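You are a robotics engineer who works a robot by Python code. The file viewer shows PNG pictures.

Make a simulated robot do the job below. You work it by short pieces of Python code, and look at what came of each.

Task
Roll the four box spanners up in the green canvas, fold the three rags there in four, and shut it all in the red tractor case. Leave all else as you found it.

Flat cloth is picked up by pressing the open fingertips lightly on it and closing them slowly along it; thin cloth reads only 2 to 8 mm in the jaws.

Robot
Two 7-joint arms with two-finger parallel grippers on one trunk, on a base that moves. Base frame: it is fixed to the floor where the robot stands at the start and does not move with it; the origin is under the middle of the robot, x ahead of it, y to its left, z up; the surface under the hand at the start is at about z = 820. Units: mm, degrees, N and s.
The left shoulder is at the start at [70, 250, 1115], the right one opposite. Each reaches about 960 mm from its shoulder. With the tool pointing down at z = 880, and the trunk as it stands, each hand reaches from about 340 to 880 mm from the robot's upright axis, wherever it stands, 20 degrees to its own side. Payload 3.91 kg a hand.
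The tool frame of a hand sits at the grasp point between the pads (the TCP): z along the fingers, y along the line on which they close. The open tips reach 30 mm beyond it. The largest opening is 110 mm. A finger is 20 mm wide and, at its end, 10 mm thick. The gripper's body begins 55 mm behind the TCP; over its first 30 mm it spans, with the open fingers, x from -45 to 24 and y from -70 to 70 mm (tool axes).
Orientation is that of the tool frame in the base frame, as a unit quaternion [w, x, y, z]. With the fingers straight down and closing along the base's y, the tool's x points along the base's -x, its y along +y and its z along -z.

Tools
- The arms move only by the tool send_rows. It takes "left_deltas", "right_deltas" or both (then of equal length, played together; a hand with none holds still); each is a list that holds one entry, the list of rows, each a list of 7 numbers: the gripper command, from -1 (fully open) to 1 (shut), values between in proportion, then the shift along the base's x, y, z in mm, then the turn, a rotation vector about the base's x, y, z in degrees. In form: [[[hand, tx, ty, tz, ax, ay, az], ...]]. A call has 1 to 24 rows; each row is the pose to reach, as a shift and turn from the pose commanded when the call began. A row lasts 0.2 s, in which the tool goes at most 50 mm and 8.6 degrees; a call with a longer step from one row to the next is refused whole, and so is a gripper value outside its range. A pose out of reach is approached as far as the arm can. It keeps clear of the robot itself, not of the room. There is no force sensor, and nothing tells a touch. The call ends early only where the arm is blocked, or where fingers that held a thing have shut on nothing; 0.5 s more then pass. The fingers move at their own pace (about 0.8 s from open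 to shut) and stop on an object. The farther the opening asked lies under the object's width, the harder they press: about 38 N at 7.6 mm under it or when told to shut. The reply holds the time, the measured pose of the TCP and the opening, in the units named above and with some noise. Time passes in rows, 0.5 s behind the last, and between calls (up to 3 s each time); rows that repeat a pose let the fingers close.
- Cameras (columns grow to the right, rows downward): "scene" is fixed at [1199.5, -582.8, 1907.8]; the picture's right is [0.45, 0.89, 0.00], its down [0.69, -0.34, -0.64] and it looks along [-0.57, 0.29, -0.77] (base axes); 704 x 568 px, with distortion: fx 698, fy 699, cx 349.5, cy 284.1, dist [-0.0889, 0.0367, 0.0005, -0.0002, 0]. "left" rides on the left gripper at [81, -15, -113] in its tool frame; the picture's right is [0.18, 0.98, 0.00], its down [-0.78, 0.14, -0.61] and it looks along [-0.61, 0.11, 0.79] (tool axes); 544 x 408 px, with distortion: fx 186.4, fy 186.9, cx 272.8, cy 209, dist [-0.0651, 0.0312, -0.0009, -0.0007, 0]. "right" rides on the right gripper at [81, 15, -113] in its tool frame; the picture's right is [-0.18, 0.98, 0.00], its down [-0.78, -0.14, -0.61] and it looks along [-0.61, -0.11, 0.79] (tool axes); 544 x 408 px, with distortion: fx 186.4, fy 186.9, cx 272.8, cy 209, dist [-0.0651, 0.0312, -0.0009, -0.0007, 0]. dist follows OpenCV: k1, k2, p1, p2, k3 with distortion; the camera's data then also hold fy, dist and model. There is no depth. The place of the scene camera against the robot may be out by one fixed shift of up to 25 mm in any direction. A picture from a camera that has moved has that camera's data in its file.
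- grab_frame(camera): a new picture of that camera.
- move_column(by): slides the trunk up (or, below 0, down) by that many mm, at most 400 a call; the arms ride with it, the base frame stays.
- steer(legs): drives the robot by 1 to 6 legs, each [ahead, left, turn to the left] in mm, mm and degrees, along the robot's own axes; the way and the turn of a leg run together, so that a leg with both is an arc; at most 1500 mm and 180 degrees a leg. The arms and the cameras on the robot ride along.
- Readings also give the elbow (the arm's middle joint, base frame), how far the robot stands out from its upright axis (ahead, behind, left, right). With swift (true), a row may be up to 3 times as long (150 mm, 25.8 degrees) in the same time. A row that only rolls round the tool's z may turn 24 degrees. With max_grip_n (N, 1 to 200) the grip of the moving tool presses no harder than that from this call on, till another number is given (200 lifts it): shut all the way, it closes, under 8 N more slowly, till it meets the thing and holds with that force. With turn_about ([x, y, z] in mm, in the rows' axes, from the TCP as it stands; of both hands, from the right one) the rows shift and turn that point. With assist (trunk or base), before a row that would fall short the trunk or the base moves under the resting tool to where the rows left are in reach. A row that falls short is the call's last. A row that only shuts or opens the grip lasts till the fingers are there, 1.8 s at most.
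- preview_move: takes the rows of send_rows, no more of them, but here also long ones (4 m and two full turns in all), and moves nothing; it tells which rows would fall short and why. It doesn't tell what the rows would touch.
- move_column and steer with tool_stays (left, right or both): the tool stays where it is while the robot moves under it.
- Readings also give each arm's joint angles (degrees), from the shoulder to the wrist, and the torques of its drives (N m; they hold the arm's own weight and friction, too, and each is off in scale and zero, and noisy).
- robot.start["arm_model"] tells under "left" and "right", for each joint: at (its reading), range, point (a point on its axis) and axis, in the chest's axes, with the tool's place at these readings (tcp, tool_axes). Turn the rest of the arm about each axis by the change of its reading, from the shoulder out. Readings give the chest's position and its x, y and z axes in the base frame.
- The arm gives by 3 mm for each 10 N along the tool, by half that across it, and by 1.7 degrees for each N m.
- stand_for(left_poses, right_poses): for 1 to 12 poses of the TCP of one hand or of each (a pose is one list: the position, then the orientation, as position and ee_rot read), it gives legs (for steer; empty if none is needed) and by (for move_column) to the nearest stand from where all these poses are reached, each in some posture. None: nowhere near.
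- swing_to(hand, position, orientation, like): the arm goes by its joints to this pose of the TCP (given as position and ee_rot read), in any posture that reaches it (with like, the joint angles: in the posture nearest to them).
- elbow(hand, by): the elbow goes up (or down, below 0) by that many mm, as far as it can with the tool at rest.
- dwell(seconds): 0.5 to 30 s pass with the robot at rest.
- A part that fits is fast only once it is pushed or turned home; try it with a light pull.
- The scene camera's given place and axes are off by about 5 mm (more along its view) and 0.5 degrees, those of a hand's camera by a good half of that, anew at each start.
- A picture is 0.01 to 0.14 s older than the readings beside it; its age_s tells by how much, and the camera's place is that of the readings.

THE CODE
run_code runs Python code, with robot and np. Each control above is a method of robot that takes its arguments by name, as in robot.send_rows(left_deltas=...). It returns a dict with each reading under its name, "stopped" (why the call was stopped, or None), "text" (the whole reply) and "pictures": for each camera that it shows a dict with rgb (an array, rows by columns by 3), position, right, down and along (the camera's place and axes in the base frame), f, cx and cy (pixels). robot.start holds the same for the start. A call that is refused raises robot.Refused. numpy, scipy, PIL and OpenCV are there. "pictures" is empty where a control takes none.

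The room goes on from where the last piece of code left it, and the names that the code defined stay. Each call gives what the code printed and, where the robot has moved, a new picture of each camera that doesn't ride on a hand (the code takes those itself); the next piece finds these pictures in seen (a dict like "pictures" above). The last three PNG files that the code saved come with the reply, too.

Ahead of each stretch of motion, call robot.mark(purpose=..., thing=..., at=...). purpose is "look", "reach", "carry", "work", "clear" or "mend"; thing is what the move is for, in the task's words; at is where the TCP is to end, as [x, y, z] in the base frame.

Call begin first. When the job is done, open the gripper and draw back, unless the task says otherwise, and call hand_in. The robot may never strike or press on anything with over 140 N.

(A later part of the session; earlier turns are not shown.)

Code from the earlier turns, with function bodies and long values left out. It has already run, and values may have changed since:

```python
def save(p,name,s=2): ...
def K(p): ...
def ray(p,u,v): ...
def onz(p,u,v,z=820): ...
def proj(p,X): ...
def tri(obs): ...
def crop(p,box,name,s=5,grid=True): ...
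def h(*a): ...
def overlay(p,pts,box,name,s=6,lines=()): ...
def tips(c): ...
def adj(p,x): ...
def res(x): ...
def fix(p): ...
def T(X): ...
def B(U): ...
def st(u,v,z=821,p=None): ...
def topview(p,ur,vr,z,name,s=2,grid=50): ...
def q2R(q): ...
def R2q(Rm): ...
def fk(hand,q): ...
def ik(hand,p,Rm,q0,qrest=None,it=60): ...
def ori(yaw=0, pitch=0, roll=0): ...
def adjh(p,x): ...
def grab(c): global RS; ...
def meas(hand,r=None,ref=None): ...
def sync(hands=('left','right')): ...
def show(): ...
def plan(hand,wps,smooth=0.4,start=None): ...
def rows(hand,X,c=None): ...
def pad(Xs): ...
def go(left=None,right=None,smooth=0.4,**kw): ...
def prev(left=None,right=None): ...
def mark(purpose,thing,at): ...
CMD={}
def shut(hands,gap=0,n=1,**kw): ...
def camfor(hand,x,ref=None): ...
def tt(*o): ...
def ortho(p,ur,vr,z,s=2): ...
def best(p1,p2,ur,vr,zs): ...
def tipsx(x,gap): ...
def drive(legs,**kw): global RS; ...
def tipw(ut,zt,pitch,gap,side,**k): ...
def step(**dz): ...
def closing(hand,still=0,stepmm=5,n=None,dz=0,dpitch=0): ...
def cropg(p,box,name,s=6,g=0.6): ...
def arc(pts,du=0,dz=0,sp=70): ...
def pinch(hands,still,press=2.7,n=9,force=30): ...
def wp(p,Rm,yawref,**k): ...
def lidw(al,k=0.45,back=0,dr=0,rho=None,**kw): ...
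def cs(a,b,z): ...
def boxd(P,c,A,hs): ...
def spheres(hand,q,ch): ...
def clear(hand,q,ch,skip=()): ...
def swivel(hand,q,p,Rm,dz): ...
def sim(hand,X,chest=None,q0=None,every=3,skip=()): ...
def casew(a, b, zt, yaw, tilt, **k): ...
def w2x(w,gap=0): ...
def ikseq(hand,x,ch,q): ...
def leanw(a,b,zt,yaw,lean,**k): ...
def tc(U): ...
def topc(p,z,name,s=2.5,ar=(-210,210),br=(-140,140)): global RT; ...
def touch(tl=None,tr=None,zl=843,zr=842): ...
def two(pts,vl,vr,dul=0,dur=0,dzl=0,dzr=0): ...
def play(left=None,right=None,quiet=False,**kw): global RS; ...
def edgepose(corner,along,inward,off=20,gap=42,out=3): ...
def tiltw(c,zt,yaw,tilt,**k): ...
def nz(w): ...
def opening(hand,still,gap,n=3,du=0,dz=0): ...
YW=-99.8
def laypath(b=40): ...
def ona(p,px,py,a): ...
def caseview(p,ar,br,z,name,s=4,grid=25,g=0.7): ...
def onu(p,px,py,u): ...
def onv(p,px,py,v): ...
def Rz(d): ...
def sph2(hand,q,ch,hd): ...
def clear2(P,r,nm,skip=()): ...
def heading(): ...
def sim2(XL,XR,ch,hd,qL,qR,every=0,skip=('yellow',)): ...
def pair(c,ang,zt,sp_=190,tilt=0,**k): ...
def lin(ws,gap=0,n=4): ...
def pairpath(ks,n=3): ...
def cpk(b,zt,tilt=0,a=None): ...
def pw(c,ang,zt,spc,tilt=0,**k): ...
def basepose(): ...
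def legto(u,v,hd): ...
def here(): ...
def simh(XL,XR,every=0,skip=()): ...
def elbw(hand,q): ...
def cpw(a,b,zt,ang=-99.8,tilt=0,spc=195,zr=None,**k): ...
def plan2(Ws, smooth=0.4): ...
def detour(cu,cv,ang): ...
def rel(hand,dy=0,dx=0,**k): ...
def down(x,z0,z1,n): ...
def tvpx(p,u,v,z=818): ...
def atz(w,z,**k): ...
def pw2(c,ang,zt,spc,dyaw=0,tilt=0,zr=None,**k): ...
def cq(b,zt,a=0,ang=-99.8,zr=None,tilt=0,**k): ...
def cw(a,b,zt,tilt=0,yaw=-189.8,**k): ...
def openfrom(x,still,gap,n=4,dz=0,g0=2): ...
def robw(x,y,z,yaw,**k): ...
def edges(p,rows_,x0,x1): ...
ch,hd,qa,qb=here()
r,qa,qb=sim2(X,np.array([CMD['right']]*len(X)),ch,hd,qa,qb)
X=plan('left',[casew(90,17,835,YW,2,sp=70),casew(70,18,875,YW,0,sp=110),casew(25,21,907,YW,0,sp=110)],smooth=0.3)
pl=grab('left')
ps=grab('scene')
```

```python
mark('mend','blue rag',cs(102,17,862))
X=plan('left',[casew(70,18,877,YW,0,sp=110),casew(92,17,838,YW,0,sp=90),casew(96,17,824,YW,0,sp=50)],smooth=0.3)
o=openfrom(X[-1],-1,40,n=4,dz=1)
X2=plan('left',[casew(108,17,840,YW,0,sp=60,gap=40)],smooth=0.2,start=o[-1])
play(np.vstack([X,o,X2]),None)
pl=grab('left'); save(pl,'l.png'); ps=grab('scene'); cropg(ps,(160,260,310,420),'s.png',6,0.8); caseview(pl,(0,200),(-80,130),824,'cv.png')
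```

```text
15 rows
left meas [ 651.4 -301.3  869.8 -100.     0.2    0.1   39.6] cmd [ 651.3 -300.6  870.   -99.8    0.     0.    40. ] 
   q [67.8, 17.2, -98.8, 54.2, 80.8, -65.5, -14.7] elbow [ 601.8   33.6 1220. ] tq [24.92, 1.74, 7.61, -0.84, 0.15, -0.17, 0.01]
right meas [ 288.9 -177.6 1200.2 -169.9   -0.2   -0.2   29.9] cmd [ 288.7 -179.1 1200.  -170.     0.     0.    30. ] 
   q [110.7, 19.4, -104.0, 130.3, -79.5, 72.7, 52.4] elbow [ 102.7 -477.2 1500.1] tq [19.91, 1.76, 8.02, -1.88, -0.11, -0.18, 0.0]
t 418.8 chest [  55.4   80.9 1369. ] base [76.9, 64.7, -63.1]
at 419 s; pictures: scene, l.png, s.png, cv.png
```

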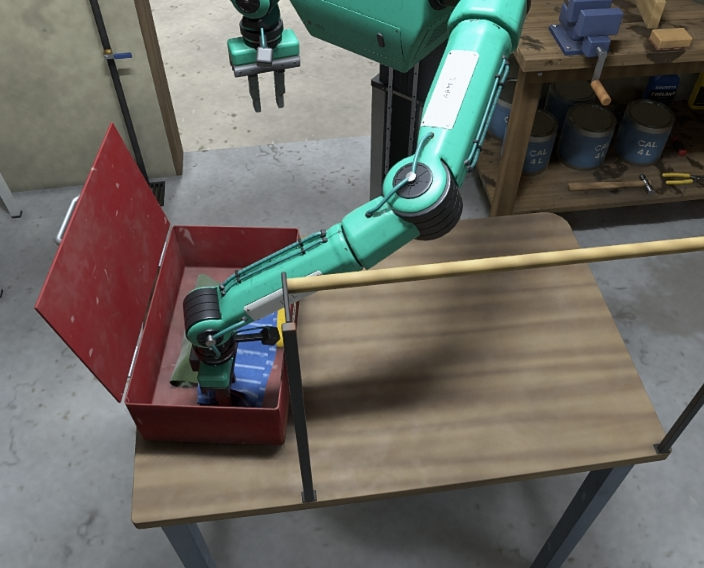

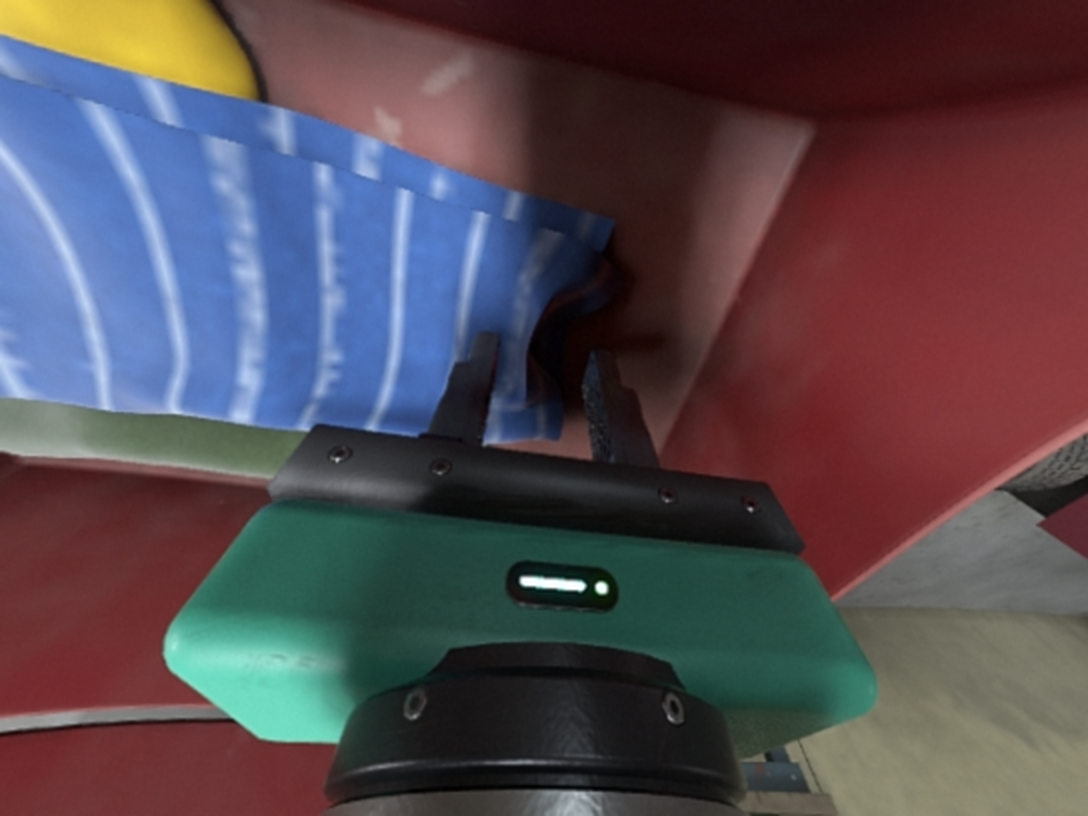

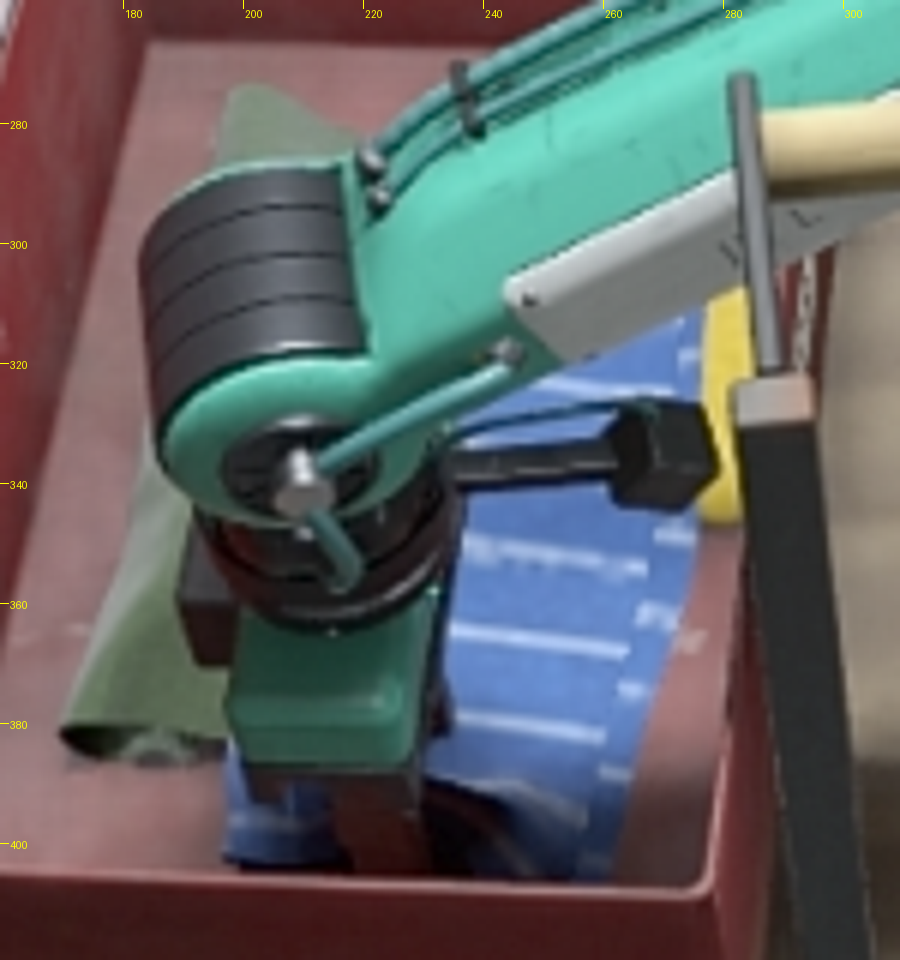

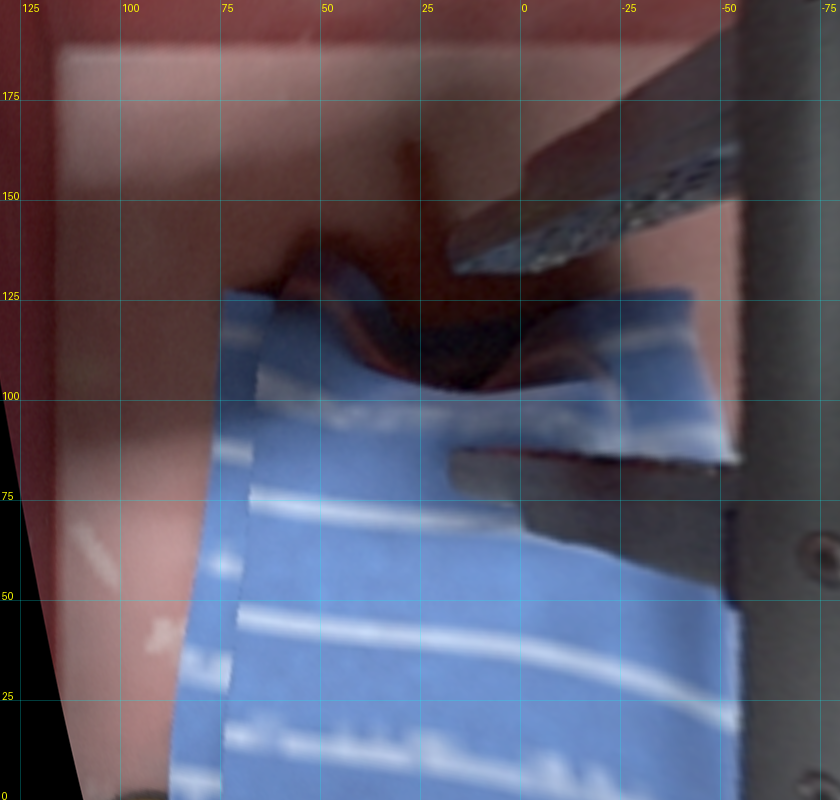

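```python
cropg(pl,(225,95,335,235),'l.png',9,0.5)
from PIL import Image
im=np.array(Image.open('cv.png').convert('RGB')).astype(float)/255
Image.fromarray((np.clip(im*1.6,0,1)**0.55*255).astype(np.uint8)).crop((150,150,800,550)).resize((1300,800),Image.LANCZOS).save('cv2.png')
```

```text
at 419 s; pictures: l.png, cv2.png
```

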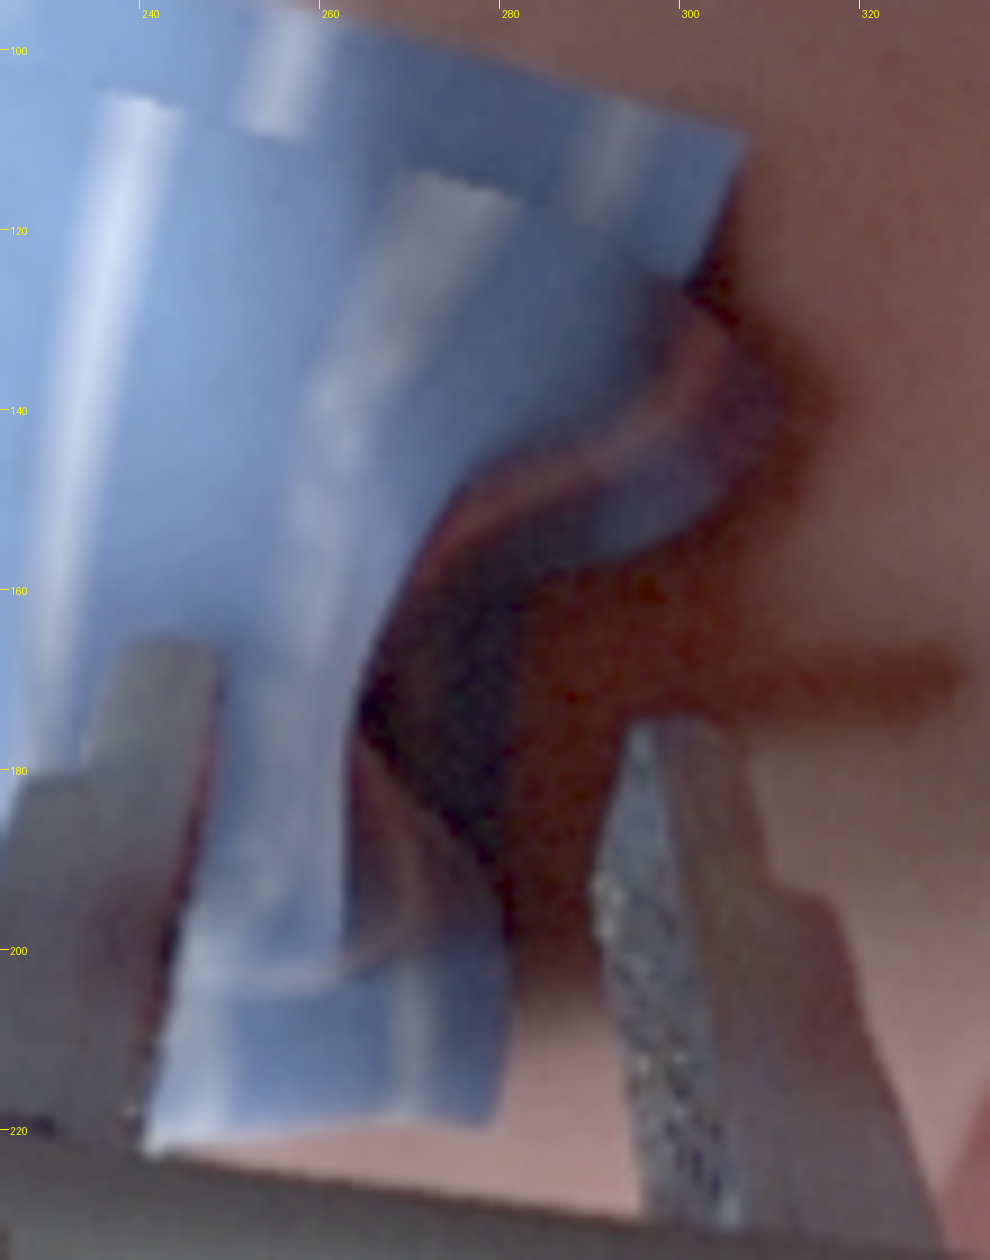

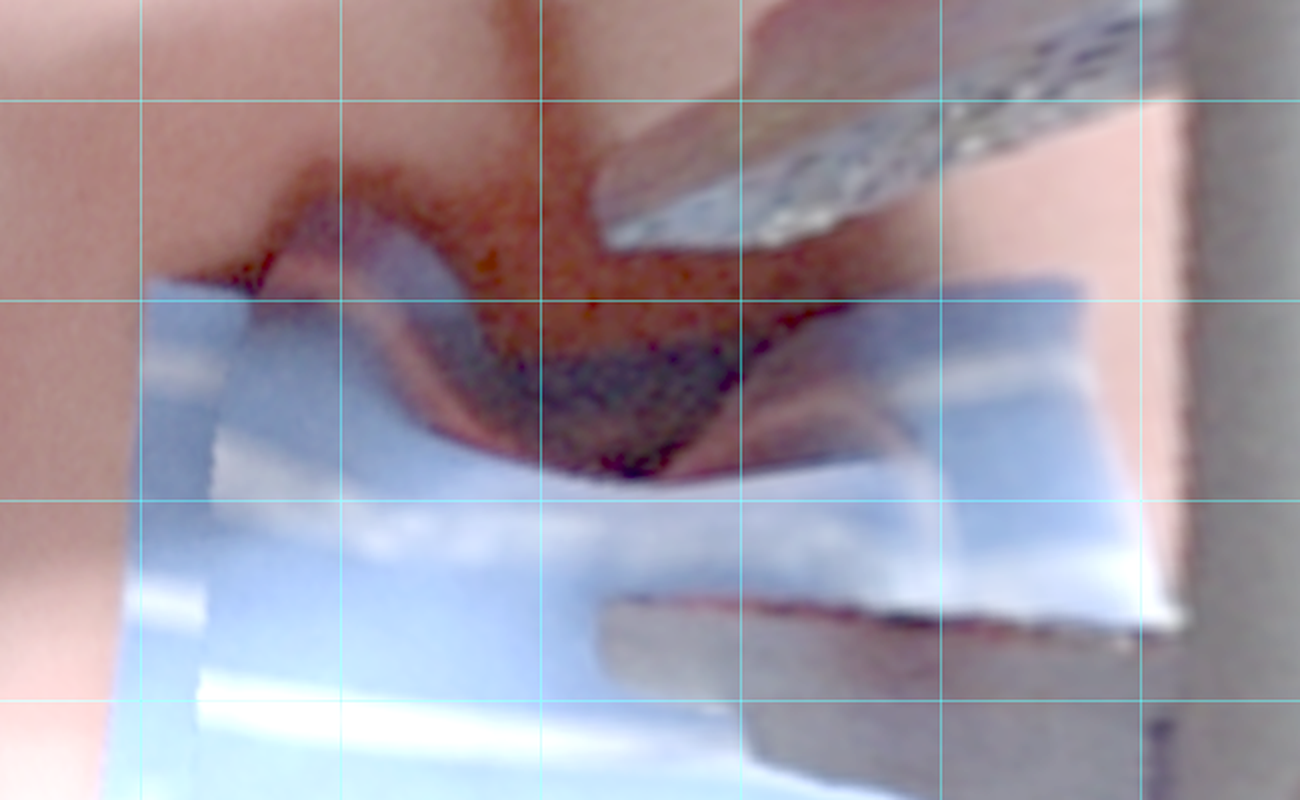

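```python
an=83; g0=28; bb=20
X=plan('left',[casew(an+g0/2,bb,836,YW,5,sp=60,gap=g0,t=0.4),casew(an+g0/2,bb,823,YW,5,sp=50),casew(an+g0/2,bb,818.5,YW,5,sp=20)],smooth=0.2)
play(X,None,max_grip_n=25)
pl=grab('left'); cropg(pl,(215,85,345,235),'l.png',8,0.5)
```

```text
6 rows
left meas [ 644.3 -296.3  852.   -99.9    4.8    0.9   27.5] cmd [ 643.6 -296.2  848.4  -99.8    4.9    0.9   28. ] 
   q [65.3, 15.8, -96.4, 49.5, 84.3, -66.5, -20.0] elbow [ 591.4   30.1 1203.8] tq [21.23, 0.82, 5.43, 0.22, 0.15, 0.09, 0.0]
right meas [ 288.2 -176.7 1200.7 -169.9   -0.2   -0.2   29.9] cmd [ 288.7 -179.1 1200.  -170.     0.     0.    30. ] 
   q [110.6, 19.4, -104.1, 130.3, -79.6, 72.6, 52.4] elbow [ 102.7 -477.2 1500.1] tq [19.07, 1.15, 7.74, -2.12, -0.19, -0.22, -0.03]
t 420.1 chest [  54.3   81.8 1369.2] base [76.9, 64.7, -63.1]
at 420 s; pictures: scene, l.png
```

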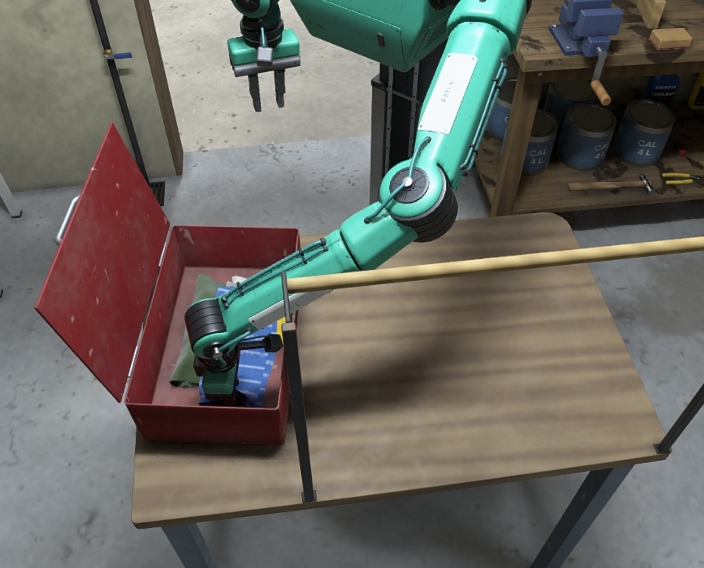

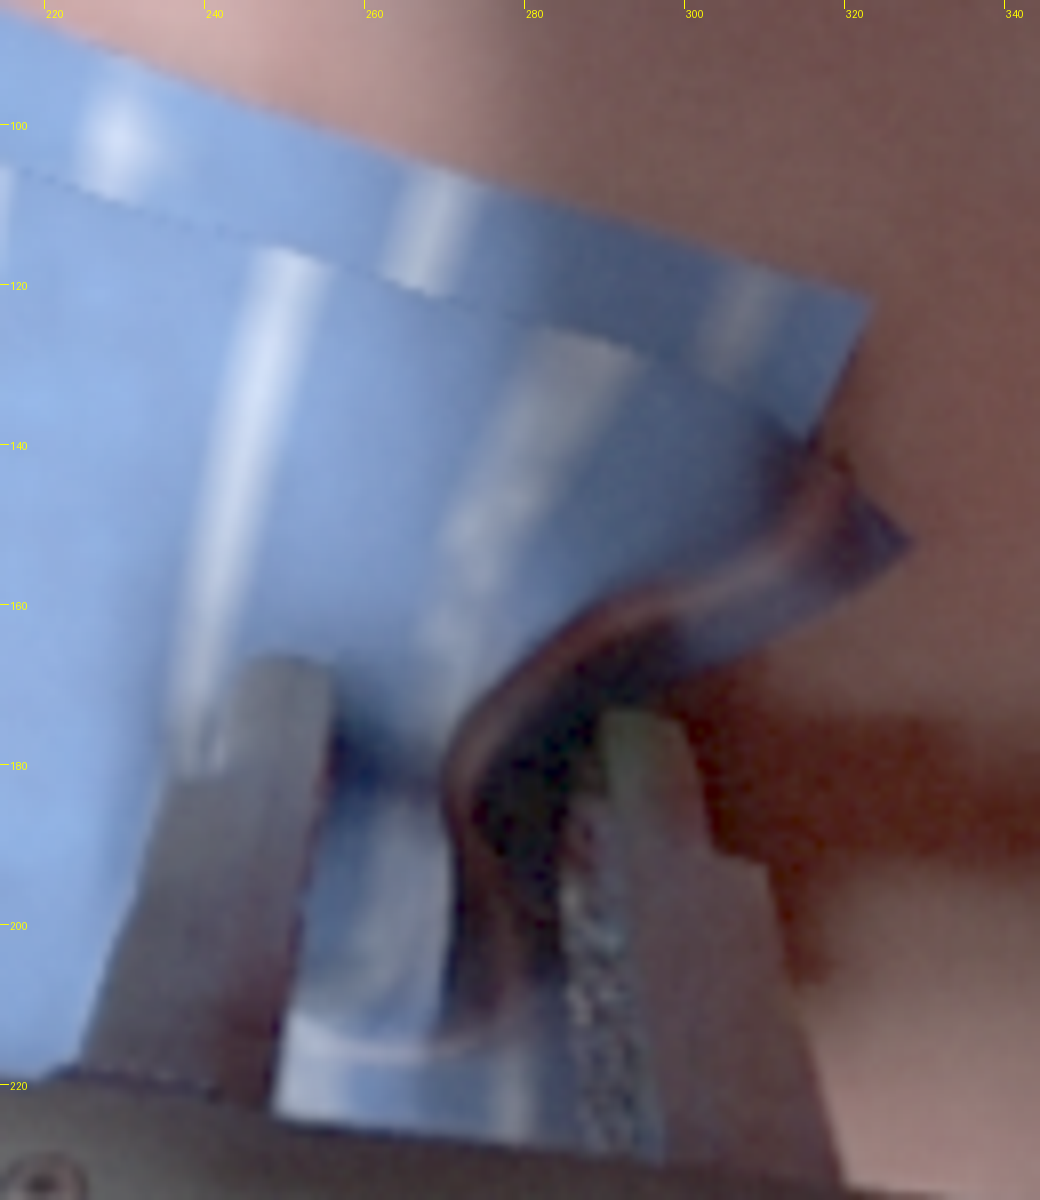

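```python
n=7; out=[]
for k in range(1,n+1):
    g=g0*(1-k/n); w=casew(an+max(g,4)/2,bb,818.5,YW,5+2*k/n,gap=g); out.append(w2x(w) if 'w2x' in globals() else None)
X=np.array(out+[out[-1]]); print(X.round(1))
play(X,None,max_grip_n=25)
pl=grab('left'); cropg(pl,(215,85,345,235),'l.png',8,0.5); caseview(pl,(0,200),(-80,130),824,'cv.png')
```

```text
[[ 641.7 -295.9  848.4  -99.8    5.2    0.9    0. ]
 [ 639.9 -295.6  848.4  -99.8    5.5    1.     0. ]
 [ 638.1 -295.3  848.3  -99.9    5.8    1.     0. ]
 [ 636.3 -295.   848.3  -99.9    6.1    1.     0. ]
 [ 634.4 -294.7  848.3  -99.9    6.3    1.1    0. ]
 [ 632.6 -294.4  848.3  -99.9    6.6    1.1    0. ]
 [ 632.8 -294.4  848.3  -99.9    6.9    1.2    0. ]
 [ 632.8 -294.4  848.3  -99.9    6.9    1.2    0. ]]
8 rows
left meas [ 635.6 -295.7  851.7  -99.6    6.2    0.9    2. ] cmd [ 632.8 -294.4  848.3  -99.9    6.9    1.2    0. ] 
   q [64.9, 16.2, -95.7, 50.8, 84.8, -66.9, -19.4] elbow [ 592.1   33.6 1202. ] tq [19.2, -0.14, 5.13, 1.85, 0.9, -0.36, 0.13]
right meas [ 289.1 -177.2 1200.6 -169.9   -0.2   -0.2   29.9] cmd [ 288.7 -179.1 1200.  -170.     0.     0.    30. ] 
   q [110.6, 19.4, -104.0, 130.3, -79.6, 72.6, 52.4] elbow [ 102.7 -477.2 1500.1] tq [19.58, 1.27, 8.04, -1.65, -0.12, -0.18, 0.03]
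t 422.0 chest [  55.3   81.1 1368.9] base [76.9, 64.7, -63.1]
at 422 s; pictures: scene, l.png, cv.png
```

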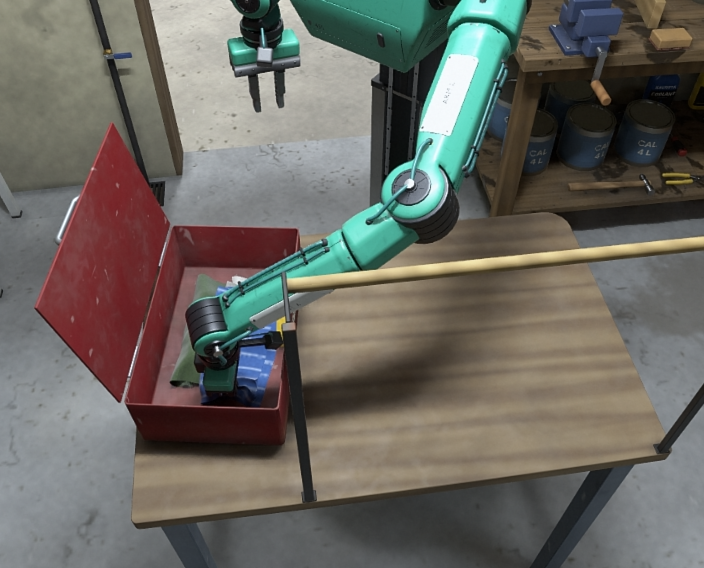

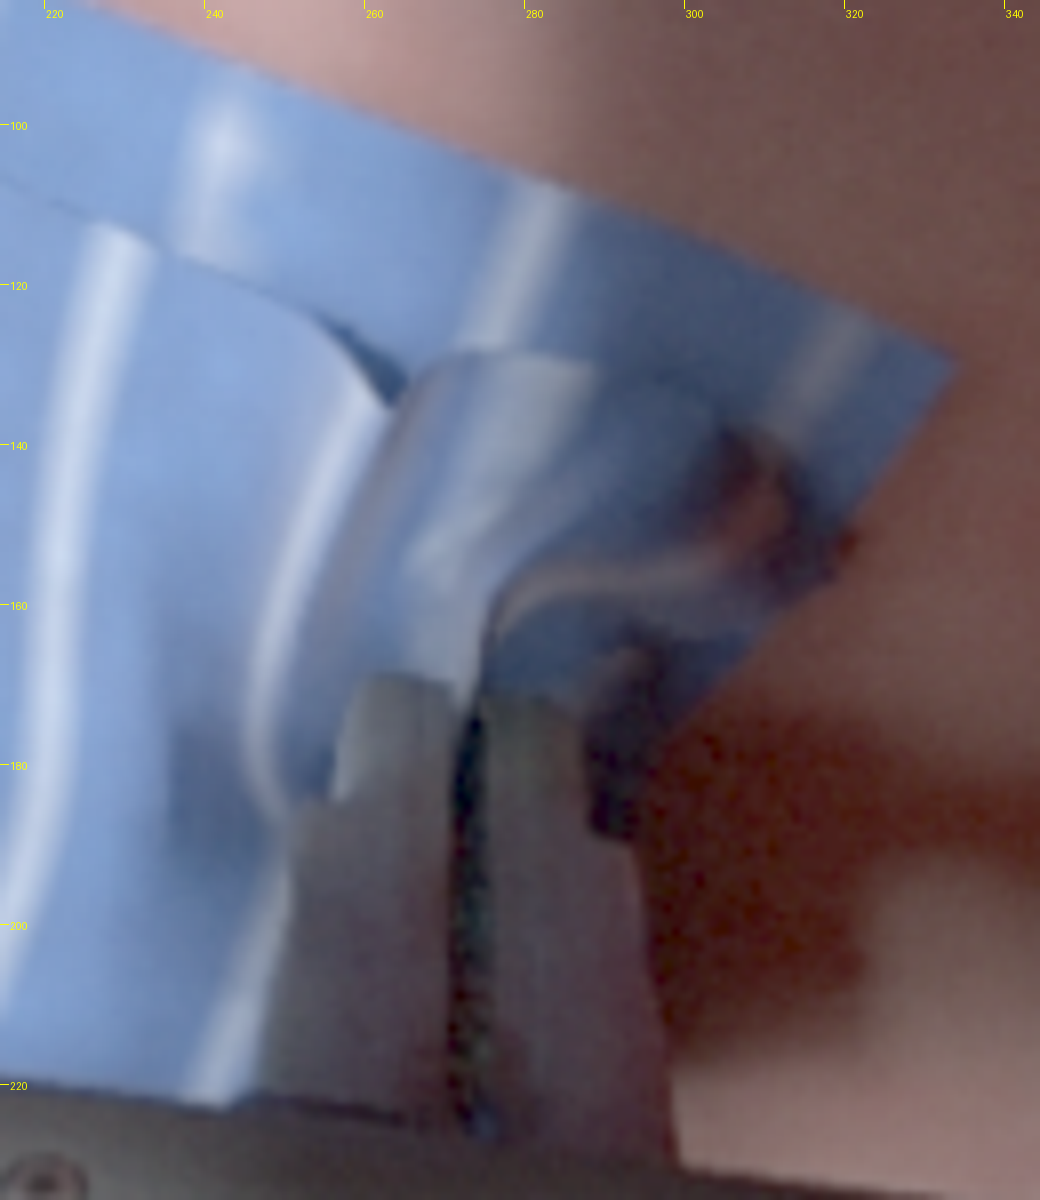

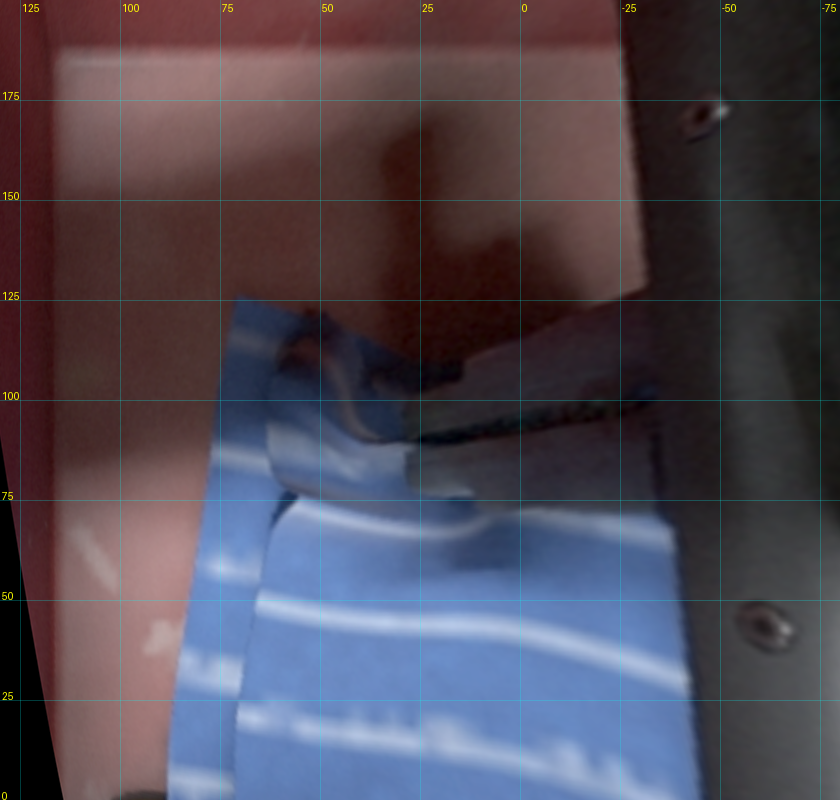

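```python
mark('work','blue rag',cs(-60,28,907))
X=plan('left',[casew(82,20,835,YW,5,sp=70),casew(66,20,868,YW,0,sp=110)],smooth=0.3)
play(X,None)
pl=grab('left'); cropg(pl,(200,60,380,240),'l.png',6,0.6); ps=grab('scene'); cropg(ps,(160,260,310,420),'s.png',6,0.6)
```

```text
5 rows
left meas [ 611.7 -290.4  898.3  -99.6    0.2   -0.     2. ] cmd [ 610.4 -290.5  898.   -99.8    0.     0.     0. ] 
   q [69.9, 21.1, -99.6, 67.4, 78.3, -67.5, -4.8] elbow [ 617.9   54.1 1236. ] tq [24.05, 1.15, 9.14, 0.37, 0.09, -0.08, 0.0]
right meas [ 289.1 -177.6 1200.6 -169.9   -0.2   -0.2   29.9] cmd [ 288.7 -179.1 1200.  -170.     0.     0.    30. ] 
   q [110.6, 19.4, -104.1, 130.3, -79.6, 72.6, 52.4] elbow [ 102.7 -477.2 1500.1] tq [19.6, 1.2, 7.98, -1.77, -0.16, -0.16, 0.05]
t 423.3 chest [  55.3   80.8 1369.2] base [76.8, 64.7, -63.1]
at 423 s; pictures: scene, l.png, s.png
```

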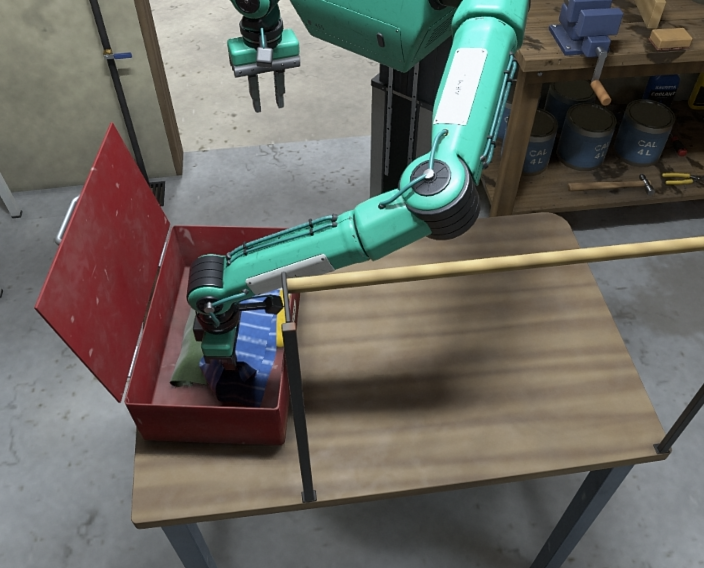

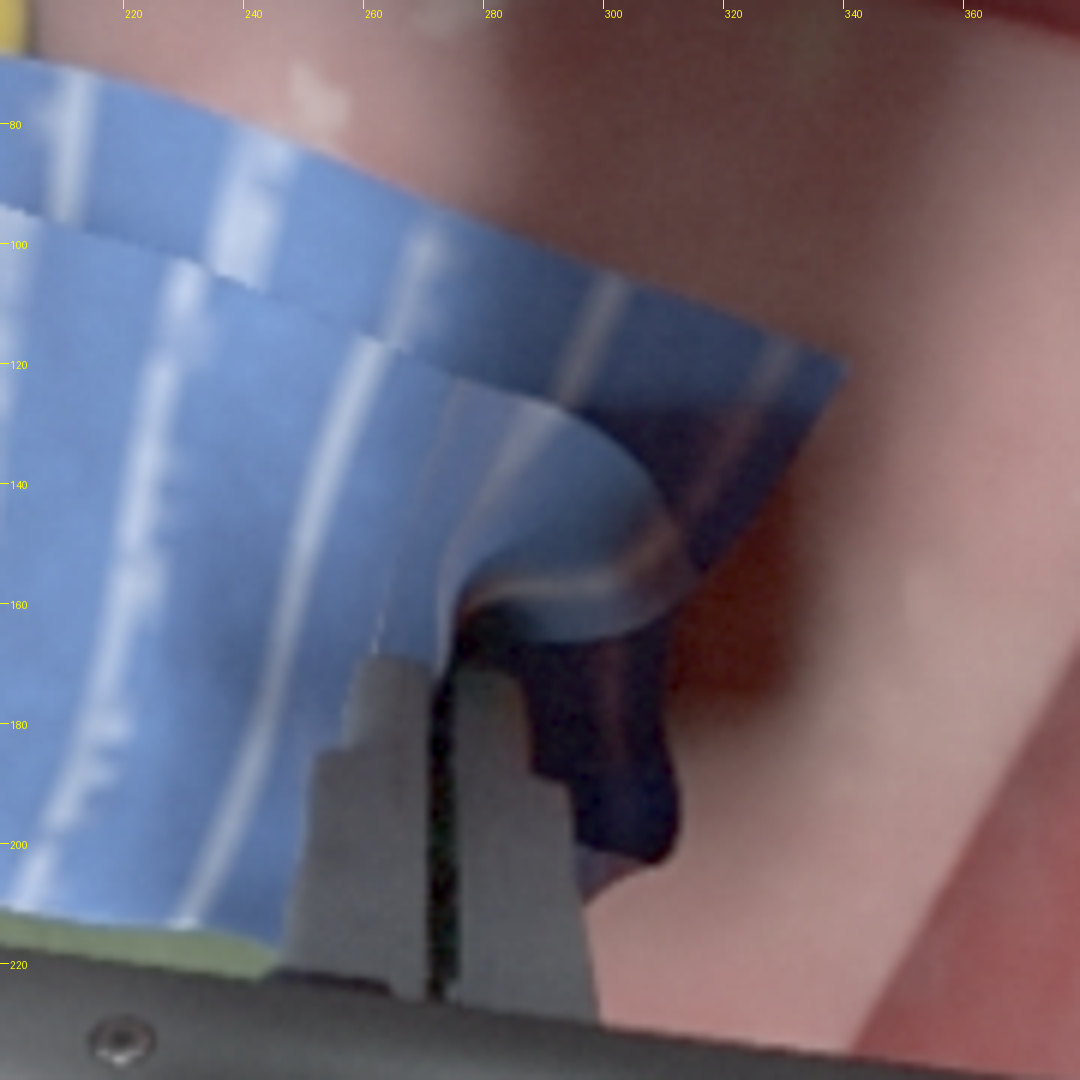

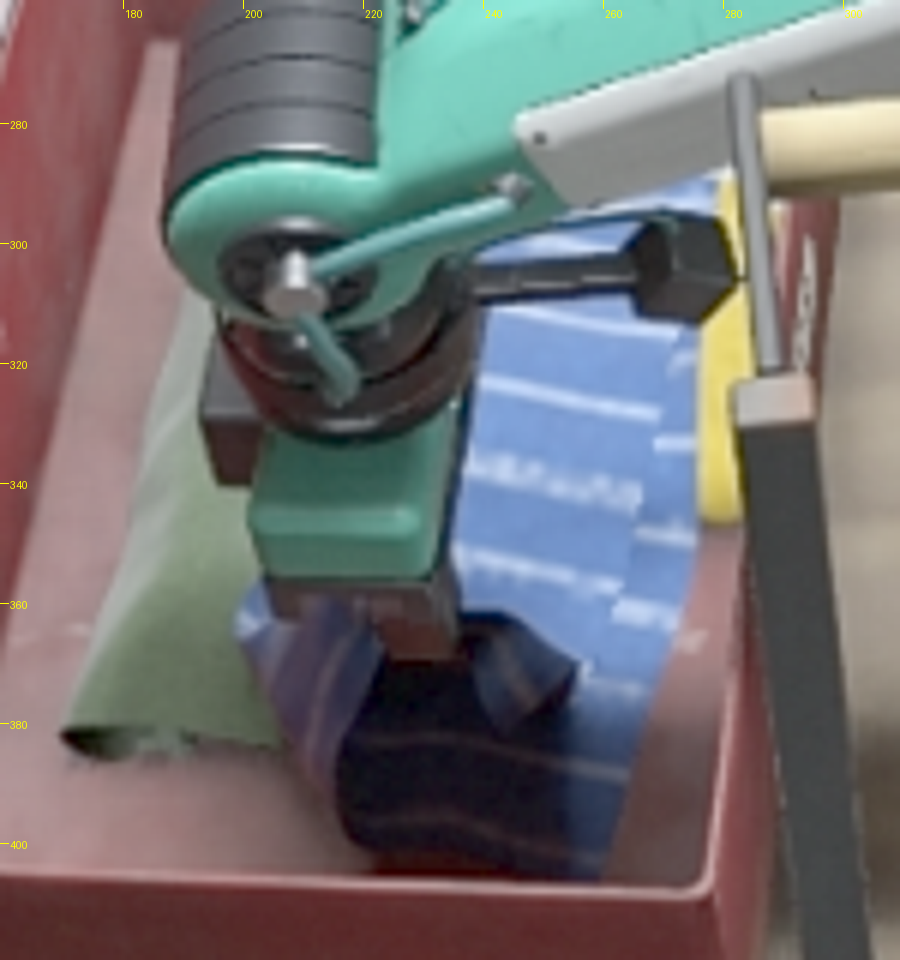

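```python
caseview(pl,(0,200),(-80,130),822,'cv.png')
im=np.array(Image.open('cv.png').convert('RGB')).astype(float)/255
Image.fromarray((np.clip(im*1.2,0,1)**0.65*255).astype(np.uint8)).resize((1260,1200),Image.LANCZOS).save('cv.png')
```

```text
at 423 s; pictures: cv.png
```

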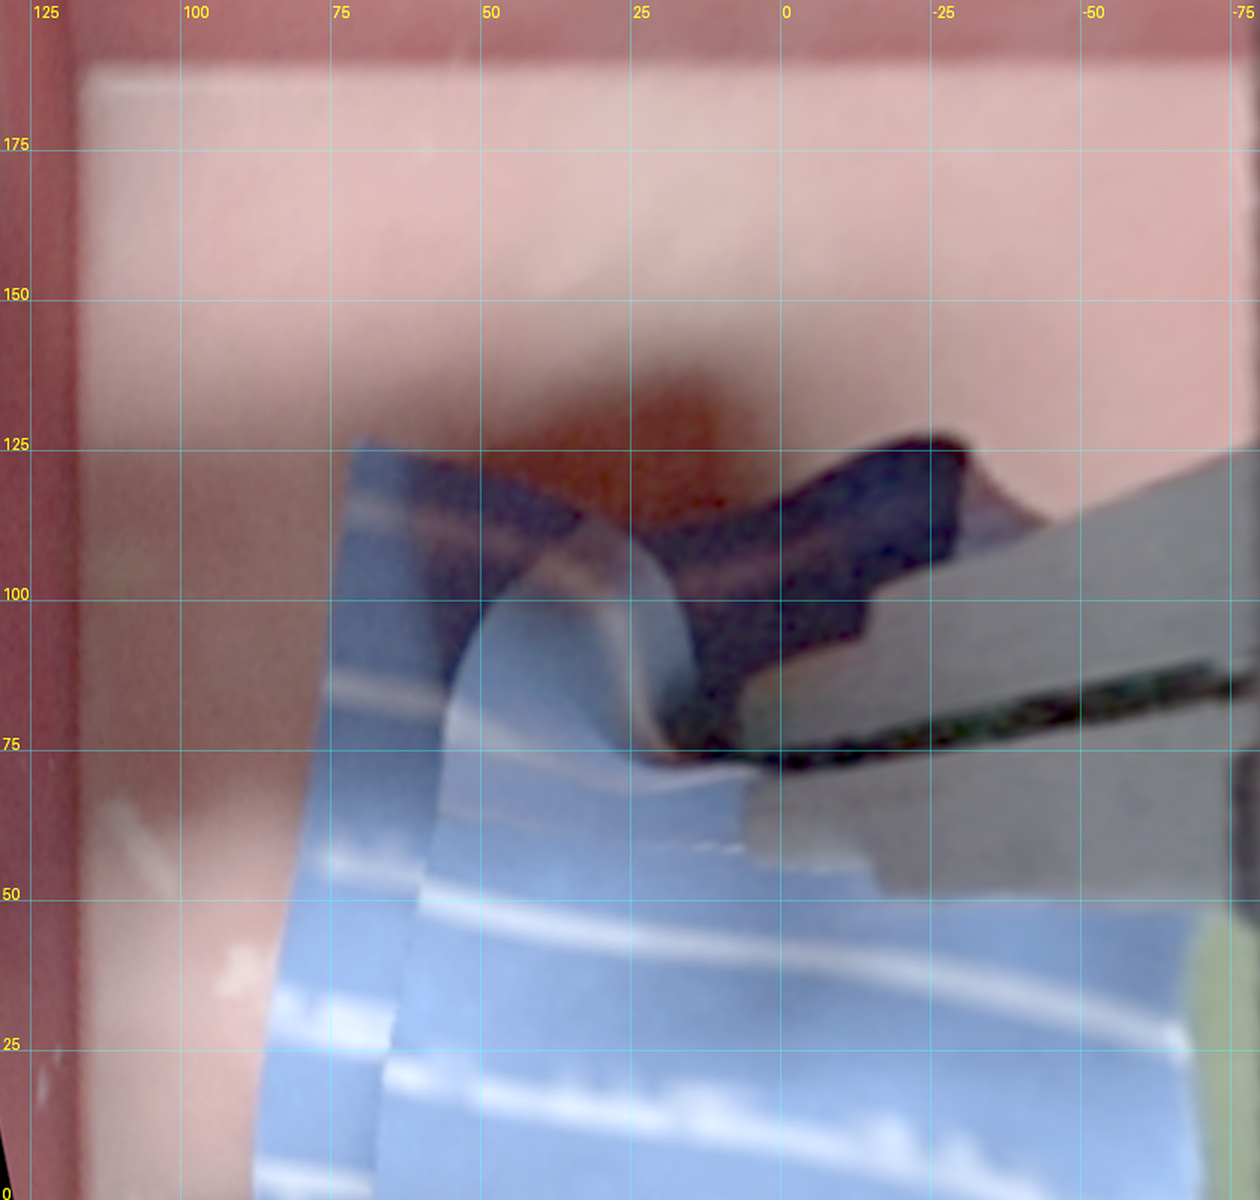

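```python
mark('mend','blue rag',cs(86,27,851))
an=66; bb=27; g0=39
X=plan('left',[casew(an+3,25,840,YW,0,sp=90),casew(an+2,bb,821.5,YW,-1,sp=50)],smooth=0.2)
out=[]
for k in range(1,5):
    g=2+(g0-2)*k/4; tl=-1-6*min(1,k/2); out.append(w2x(casew(an+g/2,bb,820.5+(g/2+10)*np.sin(np.radians(-tl)),YW,tl),g))
X=np.vstack([X,out]); print(X.round(1))
play(X,None)
pl=grab('left'); cropg(pl,(200,60,380,240),'l.png',6,0.55); caseview(pl,(0,200),(-80,130),822,'cv.png')
im=np.array(Image.open('cv.png').convert('RGB')).astype(float)/255
Image.fromarray((np.clip(im*1.2,0,1)**0.6*255).astype(np.uint8)).resize((1260,1200),Image.LANCZOS).save('cv.png')
```

```text
[[ 611.6 -289.1  889.2  -99.8    0.     0.     0. ]
 [ 613.8 -286.5  872.3  -99.8   -0.    -0.     0. ]
 [ 613.7 -285.   861.   -99.8   -0.5   -0.1    0. ]
 [ 613.2 -284.   852.6  -99.8   -0.9   -0.2    0. ]
 [ 613.1 -283.9  851.5  -99.8   -1.    -0.2    0. ]
 [ 615.1 -284.2  851.5  -99.8   -3.9   -0.7   11.2]
 [ 618.1 -284.8  852.7  -99.9   -6.9   -1.2   20.5]
 [ 622.7 -285.5  853.3  -99.9   -6.9   -1.2   29.8]
 [ 627.2 -286.3  853.9  -99.9   -6.9   -1.2   39. ]]
9 rows
left meas [ 627.7 -286.8  855.2  -99.6   -6.8   -1.3   39.3] cmd [ 627.2 -286.3  853.9  -99.9   -6.9   -1.2   39. ] 
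   q [67.6, 19.3, -103.2, 63.9, 70.7, -62.1, -1.5] elbow [ 607.5   47.2 1220. ] tq [22.44, 2.78, 6.94, -0.84, -0.36, 0.07, 0.03]
right meas [ 288.9 -177.6 1200.7 -169.9   -0.2   -0.2   29.9] cmd [ 288.7 -179.1 1200.  -170.     0.     0.    30. ] 
   q [110.5, 19.4, -104.2, 130.3, -79.7, 72.6, 52.3] elbow [ 102.7 -477.3 1500.8] tq [19.03, 0.95, 7.74, -1.52, -0.2, -0.29, 0.06]
t 425.6 chest [  54.8   81.  1370.1] base [76.8, 64.7, -63.1]
at 426 s; pictures: scene, l.png, cv.png
```

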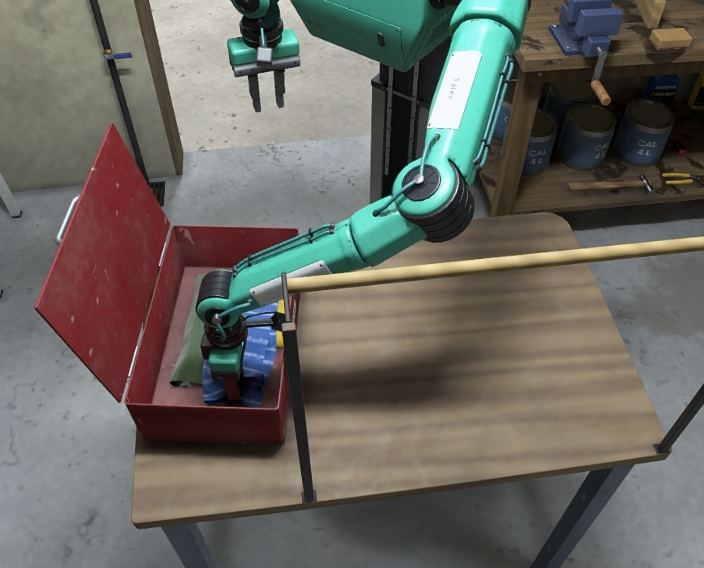

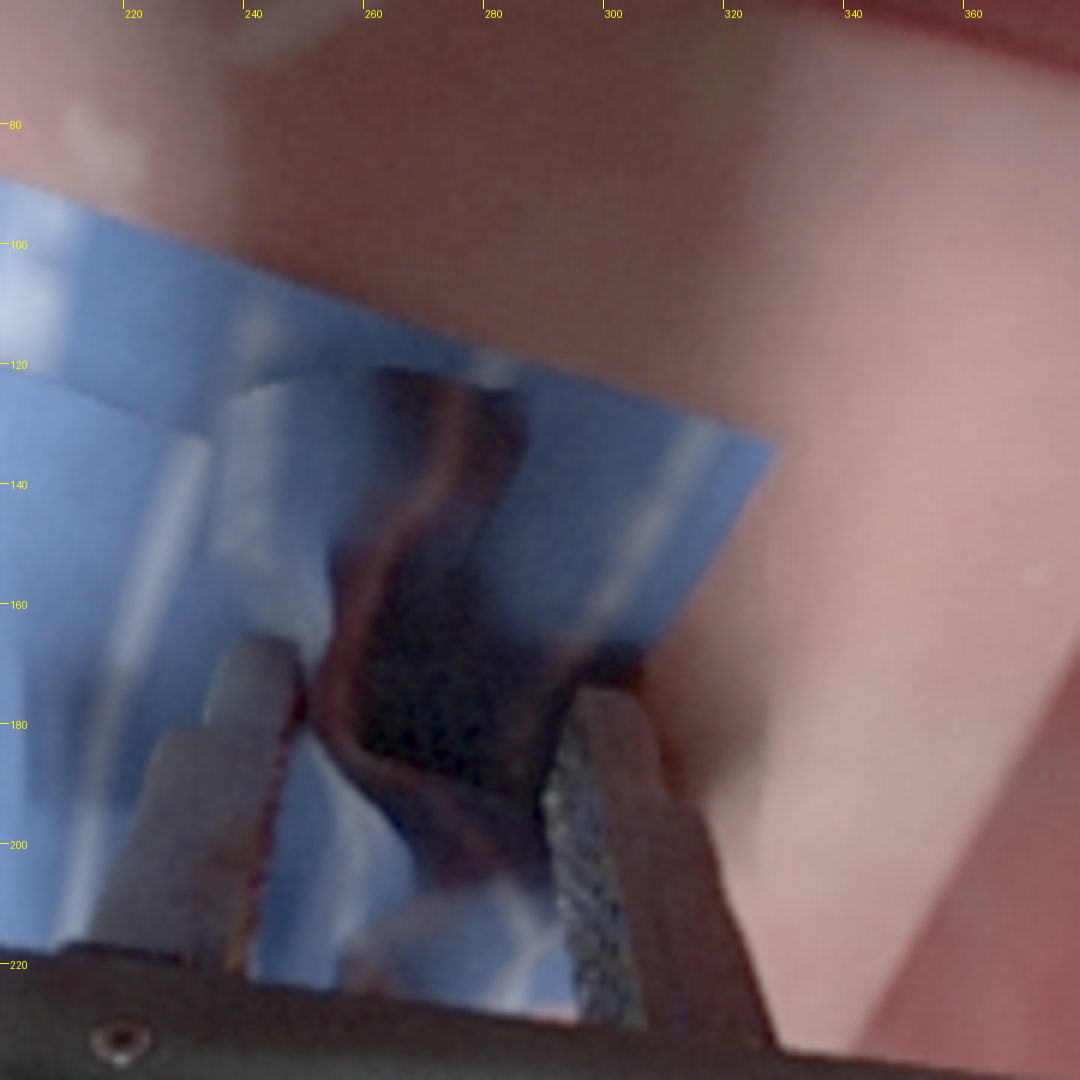

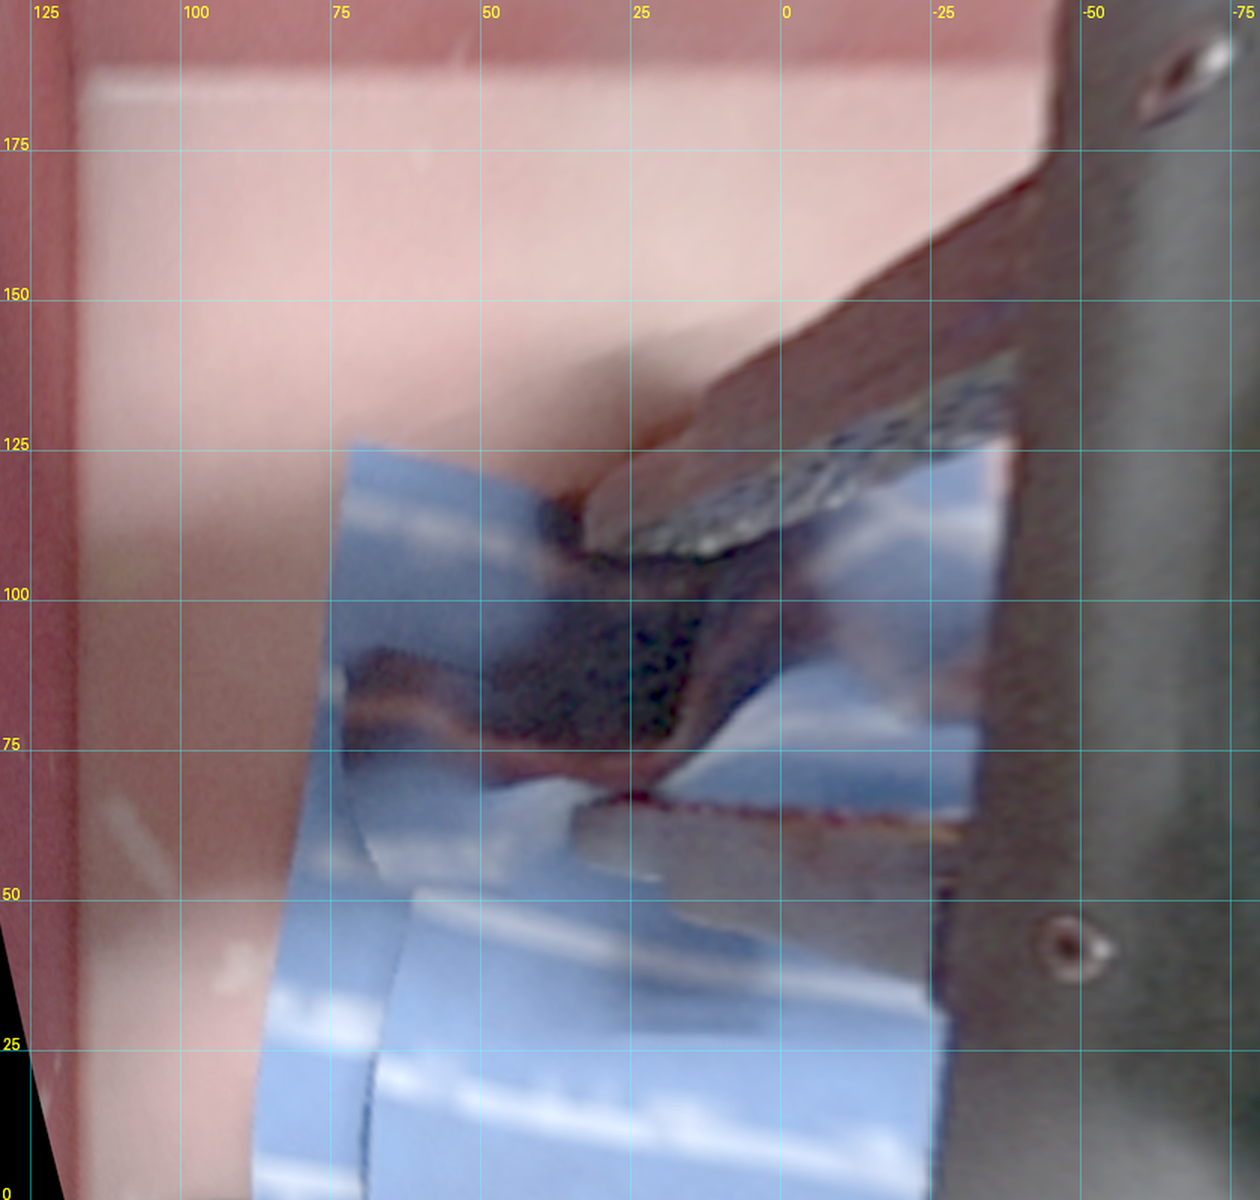

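```python
out=[w2x(casew(an+g0/2,bb,821.5,YW,-3),g0),w2x(casew(an+g0/2,bb,818,YW,0.7),g0),w2x(casew(an+g0/2,bb,817.5,YW,0.7),g0)]
n=9
for k in range(1,n+1):
    g=g0*(1-k/n); out.append(w2x(casew(an+max(g,4)/2,bb,817.5,YW,0.7),g))
X=np.array(out+[out[-1]])
play(X,None,max_grip_n=30)
pl=grab('left'); cropg(pl,(200,60,380,240),'l.png',6,0.55); caseview(pl,(0,200),(-80,130),822,'cv.png')
im=np.array(Image.open('cv.png').convert('RGB')).astype(float)/255
Image.fromarray((np.clip(im*1.2,0,1)**0.6*255).astype(np.uint8)).resize((1260,1200),Image.LANCZOS).save('cv.png')
```

```text
13 rows
left meas [ 616.9 -285.2  852.   -99.8    0.5    0.1    2. ] cmd [ 614.  -284.   847.5  -99.8    0.7    0.1    0. ] 
   q [65.9, 19.0, -99.7, 60.8, 77.7, -64.0, -8.7] elbow [ 604.3   48.2 1210. ] tq [17.1, 0.92, 4.74, 1.66, 0.61, -0.02, 0.14]
right meas [ 289.  -177.3 1200.6 -169.9   -0.2   -0.2   29.9] cmd [ 288.7 -179.1 1200.  -170.     0.     0.    30. ] 
   q [110.5, 19.4, -104.2, 130.3, -79.7, 72.6, 52.4] elbow [ 102.7 -477.1 1500.1] tq [20.02, 0.89, 8.14, -1.59, -0.11, -0.16, 0.06]
t 428.3 chest [  55.    81.4 1370. ] base [76.9, 64.7, -63.1]
at 428 s; pictures: scene, l.png, cv.png
```

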